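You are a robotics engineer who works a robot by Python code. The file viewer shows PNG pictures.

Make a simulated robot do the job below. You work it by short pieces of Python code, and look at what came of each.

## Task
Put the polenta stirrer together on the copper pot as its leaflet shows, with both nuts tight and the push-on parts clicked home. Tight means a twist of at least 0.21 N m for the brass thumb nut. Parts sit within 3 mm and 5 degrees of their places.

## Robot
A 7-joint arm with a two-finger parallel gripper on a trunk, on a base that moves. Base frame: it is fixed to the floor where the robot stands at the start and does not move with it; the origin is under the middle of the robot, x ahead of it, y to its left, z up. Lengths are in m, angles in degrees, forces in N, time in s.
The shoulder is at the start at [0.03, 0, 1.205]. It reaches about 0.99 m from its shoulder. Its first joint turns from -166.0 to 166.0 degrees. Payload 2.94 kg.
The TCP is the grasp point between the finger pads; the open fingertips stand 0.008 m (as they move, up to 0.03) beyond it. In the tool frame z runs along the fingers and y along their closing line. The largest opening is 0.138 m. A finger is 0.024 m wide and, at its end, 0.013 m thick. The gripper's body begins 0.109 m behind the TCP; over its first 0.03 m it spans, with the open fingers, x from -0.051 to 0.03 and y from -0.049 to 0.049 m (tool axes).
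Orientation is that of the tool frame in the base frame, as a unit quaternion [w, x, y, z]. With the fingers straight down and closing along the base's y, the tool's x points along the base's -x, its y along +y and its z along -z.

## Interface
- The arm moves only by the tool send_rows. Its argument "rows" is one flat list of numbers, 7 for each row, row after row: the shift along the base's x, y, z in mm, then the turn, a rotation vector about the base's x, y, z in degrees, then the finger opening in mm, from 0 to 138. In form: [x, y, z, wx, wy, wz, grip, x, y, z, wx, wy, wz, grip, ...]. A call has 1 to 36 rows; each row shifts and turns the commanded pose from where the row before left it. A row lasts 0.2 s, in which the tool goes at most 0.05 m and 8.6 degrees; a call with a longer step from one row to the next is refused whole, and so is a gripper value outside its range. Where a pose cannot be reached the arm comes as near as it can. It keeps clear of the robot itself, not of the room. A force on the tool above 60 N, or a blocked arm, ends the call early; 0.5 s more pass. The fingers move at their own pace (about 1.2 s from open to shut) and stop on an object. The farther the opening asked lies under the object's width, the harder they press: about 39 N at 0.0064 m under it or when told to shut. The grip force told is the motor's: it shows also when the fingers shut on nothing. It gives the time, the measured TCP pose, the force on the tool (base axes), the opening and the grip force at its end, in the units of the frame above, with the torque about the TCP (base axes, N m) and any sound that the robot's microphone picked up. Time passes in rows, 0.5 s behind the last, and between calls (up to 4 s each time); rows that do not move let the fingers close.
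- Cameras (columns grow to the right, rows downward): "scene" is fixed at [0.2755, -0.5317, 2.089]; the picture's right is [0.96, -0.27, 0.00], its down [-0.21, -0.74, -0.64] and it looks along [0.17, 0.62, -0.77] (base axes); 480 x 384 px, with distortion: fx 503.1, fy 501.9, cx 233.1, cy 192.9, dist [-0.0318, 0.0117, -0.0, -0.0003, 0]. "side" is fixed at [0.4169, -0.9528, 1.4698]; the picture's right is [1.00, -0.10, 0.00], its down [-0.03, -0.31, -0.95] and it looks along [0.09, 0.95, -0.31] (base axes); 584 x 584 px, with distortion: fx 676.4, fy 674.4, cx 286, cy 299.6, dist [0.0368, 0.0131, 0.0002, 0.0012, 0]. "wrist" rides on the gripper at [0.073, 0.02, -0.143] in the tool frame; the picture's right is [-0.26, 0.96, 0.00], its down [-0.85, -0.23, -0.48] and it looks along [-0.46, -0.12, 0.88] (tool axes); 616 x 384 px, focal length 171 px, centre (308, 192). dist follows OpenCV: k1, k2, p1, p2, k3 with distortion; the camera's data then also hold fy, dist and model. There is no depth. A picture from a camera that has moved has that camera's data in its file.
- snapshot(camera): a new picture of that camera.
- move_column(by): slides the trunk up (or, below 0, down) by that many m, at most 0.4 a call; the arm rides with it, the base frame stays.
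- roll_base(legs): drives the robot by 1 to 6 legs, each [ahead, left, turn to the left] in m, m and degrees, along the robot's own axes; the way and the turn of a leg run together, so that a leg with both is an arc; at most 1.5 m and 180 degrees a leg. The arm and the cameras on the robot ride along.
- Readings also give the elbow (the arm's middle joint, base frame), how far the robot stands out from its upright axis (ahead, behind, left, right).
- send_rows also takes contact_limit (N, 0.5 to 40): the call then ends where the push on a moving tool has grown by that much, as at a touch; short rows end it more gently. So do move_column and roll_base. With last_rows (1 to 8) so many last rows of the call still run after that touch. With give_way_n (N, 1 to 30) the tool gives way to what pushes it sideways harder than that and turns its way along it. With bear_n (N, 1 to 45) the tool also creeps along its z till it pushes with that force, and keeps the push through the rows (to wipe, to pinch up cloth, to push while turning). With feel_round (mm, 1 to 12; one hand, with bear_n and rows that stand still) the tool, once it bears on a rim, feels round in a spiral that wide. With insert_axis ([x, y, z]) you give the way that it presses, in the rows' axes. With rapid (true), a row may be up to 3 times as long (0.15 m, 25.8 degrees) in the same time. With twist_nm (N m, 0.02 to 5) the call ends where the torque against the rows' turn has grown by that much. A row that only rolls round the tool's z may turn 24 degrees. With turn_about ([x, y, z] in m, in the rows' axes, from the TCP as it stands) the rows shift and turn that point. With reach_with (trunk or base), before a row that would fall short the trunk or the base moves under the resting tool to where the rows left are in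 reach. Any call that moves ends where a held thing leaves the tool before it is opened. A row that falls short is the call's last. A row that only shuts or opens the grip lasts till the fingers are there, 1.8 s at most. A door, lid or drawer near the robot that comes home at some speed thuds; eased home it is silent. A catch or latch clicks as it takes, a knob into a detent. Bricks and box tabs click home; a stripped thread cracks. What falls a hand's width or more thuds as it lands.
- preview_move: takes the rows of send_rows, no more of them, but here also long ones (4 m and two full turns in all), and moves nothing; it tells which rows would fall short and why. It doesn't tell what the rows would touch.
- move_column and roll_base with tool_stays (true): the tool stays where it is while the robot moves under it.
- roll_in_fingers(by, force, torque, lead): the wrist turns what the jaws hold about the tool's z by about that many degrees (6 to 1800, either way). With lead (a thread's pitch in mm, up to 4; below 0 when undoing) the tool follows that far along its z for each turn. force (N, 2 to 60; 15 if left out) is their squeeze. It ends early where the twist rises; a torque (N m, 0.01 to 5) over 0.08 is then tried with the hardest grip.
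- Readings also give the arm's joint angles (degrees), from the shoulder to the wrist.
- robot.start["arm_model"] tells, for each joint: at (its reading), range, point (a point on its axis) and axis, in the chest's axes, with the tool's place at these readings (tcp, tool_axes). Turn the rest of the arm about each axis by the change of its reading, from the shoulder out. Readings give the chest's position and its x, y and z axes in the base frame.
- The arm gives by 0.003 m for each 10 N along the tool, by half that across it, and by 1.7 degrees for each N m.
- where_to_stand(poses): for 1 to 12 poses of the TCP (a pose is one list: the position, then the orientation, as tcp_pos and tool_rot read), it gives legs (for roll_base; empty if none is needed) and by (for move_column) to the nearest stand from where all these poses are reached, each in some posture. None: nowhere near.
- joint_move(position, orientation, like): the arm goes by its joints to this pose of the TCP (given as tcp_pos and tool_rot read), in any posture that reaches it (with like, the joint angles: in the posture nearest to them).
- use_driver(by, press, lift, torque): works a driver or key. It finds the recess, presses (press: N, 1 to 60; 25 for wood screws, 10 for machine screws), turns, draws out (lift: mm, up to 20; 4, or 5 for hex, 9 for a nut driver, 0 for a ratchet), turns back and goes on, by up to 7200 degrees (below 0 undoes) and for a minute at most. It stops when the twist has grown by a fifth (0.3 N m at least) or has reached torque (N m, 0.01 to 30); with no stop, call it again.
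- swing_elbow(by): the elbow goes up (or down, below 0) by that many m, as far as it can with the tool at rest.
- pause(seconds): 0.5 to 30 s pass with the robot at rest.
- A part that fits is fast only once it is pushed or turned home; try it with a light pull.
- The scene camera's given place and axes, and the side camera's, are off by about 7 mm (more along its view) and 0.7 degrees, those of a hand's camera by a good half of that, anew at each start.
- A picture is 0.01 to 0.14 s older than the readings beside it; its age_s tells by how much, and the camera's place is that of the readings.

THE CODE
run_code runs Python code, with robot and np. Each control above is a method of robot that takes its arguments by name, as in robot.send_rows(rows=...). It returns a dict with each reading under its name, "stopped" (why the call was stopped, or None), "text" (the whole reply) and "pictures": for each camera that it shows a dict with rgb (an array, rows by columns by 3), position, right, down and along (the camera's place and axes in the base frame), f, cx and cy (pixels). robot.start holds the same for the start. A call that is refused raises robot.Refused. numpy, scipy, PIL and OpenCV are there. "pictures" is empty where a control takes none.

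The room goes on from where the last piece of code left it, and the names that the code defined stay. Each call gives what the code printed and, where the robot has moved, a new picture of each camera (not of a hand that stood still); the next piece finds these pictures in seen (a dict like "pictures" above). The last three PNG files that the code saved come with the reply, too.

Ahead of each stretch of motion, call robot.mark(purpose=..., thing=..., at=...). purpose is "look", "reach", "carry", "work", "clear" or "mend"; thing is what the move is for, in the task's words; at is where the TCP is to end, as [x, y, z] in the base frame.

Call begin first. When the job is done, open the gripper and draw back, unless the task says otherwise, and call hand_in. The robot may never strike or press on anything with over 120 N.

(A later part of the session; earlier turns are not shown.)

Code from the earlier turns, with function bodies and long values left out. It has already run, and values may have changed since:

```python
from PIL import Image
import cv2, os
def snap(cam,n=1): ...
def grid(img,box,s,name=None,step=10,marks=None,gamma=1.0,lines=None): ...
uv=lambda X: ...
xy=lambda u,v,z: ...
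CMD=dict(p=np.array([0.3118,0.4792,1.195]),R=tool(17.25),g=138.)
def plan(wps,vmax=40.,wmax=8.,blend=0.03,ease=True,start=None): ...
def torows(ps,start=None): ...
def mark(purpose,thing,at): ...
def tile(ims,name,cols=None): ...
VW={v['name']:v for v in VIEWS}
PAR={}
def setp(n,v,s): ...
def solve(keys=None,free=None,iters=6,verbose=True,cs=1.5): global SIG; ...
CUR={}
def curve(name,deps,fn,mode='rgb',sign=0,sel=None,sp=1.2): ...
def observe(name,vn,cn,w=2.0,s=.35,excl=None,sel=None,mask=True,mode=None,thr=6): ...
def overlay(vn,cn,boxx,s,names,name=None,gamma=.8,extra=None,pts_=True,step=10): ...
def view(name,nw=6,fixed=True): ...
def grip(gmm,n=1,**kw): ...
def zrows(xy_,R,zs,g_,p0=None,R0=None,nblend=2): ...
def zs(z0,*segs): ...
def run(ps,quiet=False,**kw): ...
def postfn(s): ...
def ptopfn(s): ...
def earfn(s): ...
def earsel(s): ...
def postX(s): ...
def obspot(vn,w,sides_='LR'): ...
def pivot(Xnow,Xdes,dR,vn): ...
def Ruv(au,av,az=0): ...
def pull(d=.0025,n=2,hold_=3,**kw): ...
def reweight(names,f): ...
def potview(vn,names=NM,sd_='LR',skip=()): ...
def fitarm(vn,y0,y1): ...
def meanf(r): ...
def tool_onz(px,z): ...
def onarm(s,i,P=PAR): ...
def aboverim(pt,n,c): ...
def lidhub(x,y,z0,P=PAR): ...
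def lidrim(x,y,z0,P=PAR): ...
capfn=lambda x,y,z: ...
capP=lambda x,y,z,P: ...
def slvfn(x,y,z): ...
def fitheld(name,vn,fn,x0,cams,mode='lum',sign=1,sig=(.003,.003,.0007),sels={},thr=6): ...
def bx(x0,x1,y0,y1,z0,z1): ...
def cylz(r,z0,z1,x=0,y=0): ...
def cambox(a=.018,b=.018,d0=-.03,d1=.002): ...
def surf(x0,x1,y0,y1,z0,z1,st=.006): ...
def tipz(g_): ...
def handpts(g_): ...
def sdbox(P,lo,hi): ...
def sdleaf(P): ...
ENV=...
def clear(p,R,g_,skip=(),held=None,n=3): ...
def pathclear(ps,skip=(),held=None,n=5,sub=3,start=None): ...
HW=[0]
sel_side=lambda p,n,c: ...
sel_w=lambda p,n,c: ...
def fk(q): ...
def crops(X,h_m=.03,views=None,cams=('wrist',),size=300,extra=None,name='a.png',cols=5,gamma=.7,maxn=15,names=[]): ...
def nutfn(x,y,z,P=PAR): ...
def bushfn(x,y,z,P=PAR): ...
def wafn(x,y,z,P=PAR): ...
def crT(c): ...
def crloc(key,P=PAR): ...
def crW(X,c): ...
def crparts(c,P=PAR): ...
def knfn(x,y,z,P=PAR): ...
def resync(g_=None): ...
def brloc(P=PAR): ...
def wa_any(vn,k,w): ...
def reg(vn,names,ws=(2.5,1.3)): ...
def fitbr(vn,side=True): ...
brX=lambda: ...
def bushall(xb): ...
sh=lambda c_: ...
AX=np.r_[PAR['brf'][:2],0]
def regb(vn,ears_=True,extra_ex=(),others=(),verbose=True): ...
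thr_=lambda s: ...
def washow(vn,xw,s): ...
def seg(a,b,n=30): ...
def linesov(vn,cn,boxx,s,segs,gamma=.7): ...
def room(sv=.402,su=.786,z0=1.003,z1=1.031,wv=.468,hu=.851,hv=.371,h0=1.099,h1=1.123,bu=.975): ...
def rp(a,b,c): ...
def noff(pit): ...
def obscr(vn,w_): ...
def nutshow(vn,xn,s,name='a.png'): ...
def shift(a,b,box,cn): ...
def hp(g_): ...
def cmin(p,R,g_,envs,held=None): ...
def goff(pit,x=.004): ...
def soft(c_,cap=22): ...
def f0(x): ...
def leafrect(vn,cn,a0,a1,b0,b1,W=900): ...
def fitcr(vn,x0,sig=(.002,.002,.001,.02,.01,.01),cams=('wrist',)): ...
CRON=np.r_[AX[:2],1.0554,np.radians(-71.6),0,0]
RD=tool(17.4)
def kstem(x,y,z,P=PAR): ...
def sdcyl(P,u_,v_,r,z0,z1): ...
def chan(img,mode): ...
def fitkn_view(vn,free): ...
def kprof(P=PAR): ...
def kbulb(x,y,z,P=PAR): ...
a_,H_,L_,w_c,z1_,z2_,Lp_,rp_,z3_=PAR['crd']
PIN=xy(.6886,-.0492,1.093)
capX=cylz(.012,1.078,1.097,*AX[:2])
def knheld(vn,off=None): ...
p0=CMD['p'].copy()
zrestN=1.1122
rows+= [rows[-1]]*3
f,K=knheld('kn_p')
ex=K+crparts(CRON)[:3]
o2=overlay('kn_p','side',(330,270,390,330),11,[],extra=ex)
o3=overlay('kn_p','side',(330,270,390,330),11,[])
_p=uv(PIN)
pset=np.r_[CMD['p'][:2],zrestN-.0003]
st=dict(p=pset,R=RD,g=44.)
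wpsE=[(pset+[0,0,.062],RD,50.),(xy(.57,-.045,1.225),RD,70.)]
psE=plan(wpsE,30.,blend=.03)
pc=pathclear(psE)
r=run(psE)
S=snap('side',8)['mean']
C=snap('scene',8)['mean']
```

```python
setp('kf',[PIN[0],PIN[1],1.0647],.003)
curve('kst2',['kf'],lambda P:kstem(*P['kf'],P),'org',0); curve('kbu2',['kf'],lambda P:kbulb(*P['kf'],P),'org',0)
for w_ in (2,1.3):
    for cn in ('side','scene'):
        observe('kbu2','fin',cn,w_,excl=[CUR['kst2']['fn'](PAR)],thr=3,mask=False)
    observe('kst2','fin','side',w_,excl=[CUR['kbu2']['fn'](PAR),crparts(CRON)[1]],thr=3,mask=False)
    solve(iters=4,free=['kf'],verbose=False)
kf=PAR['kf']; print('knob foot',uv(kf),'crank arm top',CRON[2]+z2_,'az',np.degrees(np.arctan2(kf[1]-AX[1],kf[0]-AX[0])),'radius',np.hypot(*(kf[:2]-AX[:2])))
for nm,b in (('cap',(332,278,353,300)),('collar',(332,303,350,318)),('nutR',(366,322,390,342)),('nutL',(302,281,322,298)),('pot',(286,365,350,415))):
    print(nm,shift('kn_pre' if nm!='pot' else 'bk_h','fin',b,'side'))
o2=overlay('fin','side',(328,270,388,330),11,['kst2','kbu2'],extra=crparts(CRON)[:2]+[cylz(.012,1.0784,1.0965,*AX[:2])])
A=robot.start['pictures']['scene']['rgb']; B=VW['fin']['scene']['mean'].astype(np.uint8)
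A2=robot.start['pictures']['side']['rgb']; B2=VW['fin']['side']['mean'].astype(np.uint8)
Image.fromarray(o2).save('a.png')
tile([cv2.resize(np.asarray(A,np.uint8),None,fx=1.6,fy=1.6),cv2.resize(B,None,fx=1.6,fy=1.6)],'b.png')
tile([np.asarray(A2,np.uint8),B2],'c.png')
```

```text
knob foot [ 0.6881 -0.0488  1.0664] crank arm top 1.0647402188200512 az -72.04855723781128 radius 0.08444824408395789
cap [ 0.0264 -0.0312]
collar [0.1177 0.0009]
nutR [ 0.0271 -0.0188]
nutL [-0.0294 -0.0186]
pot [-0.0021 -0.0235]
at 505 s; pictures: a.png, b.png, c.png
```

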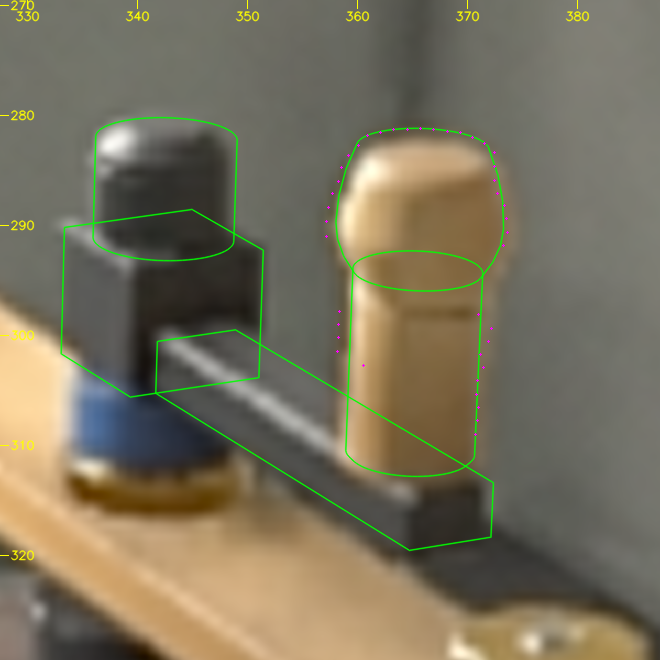

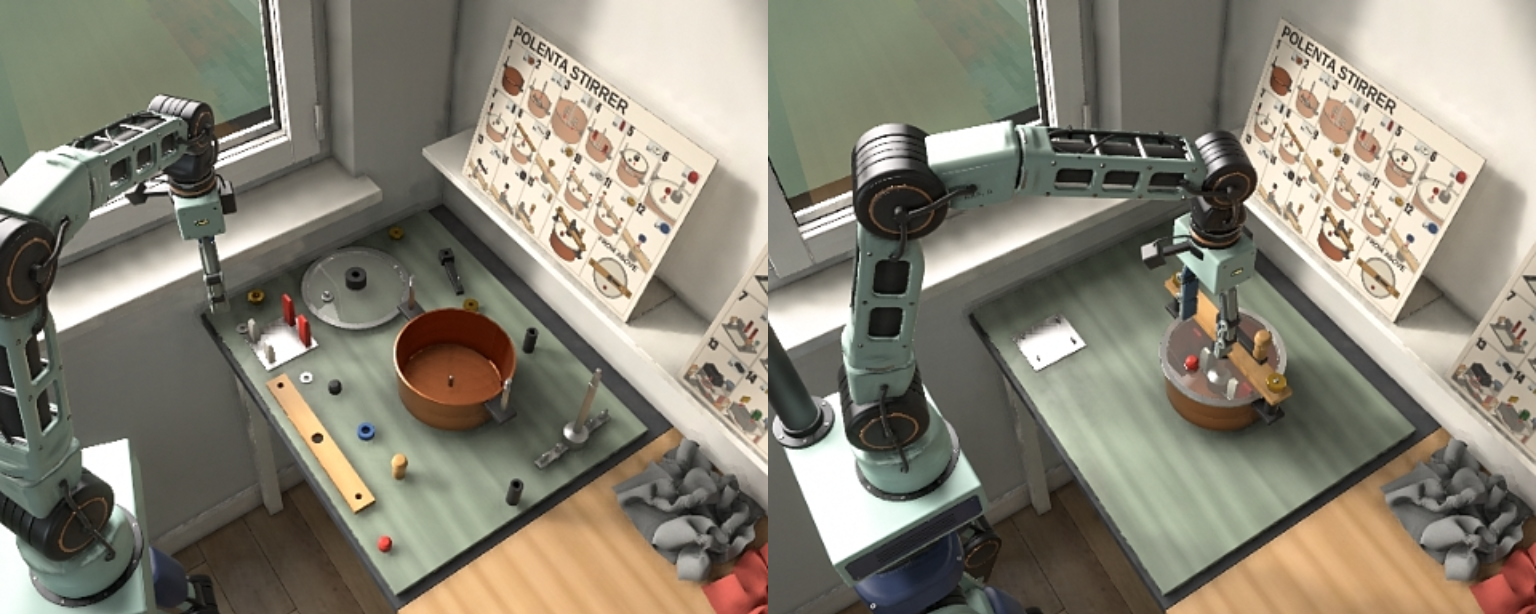

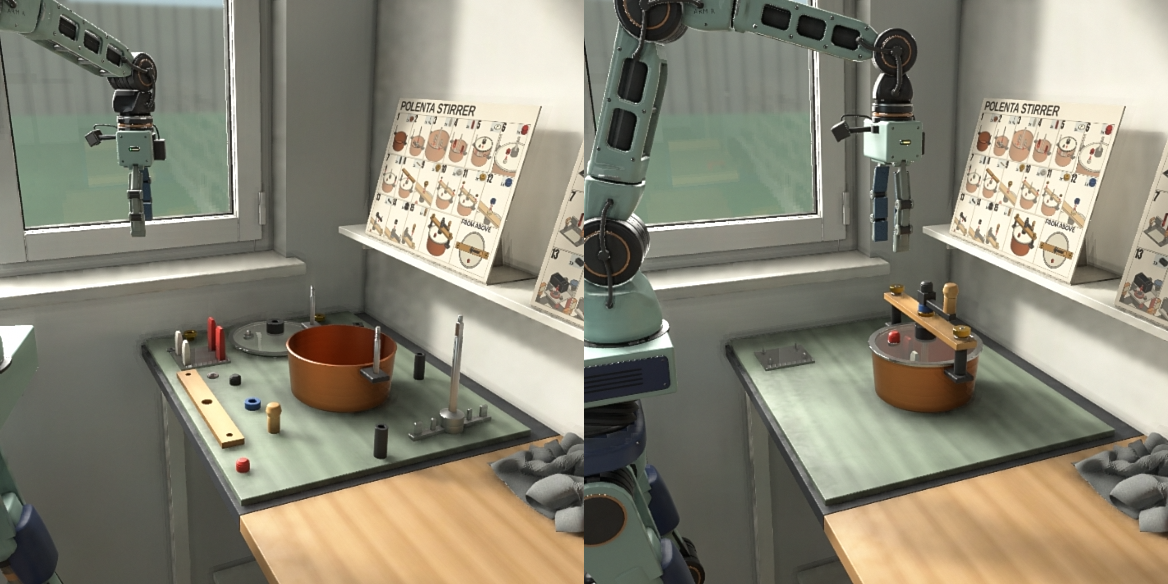

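Request:
hand_in()

```text
Handed in.
```

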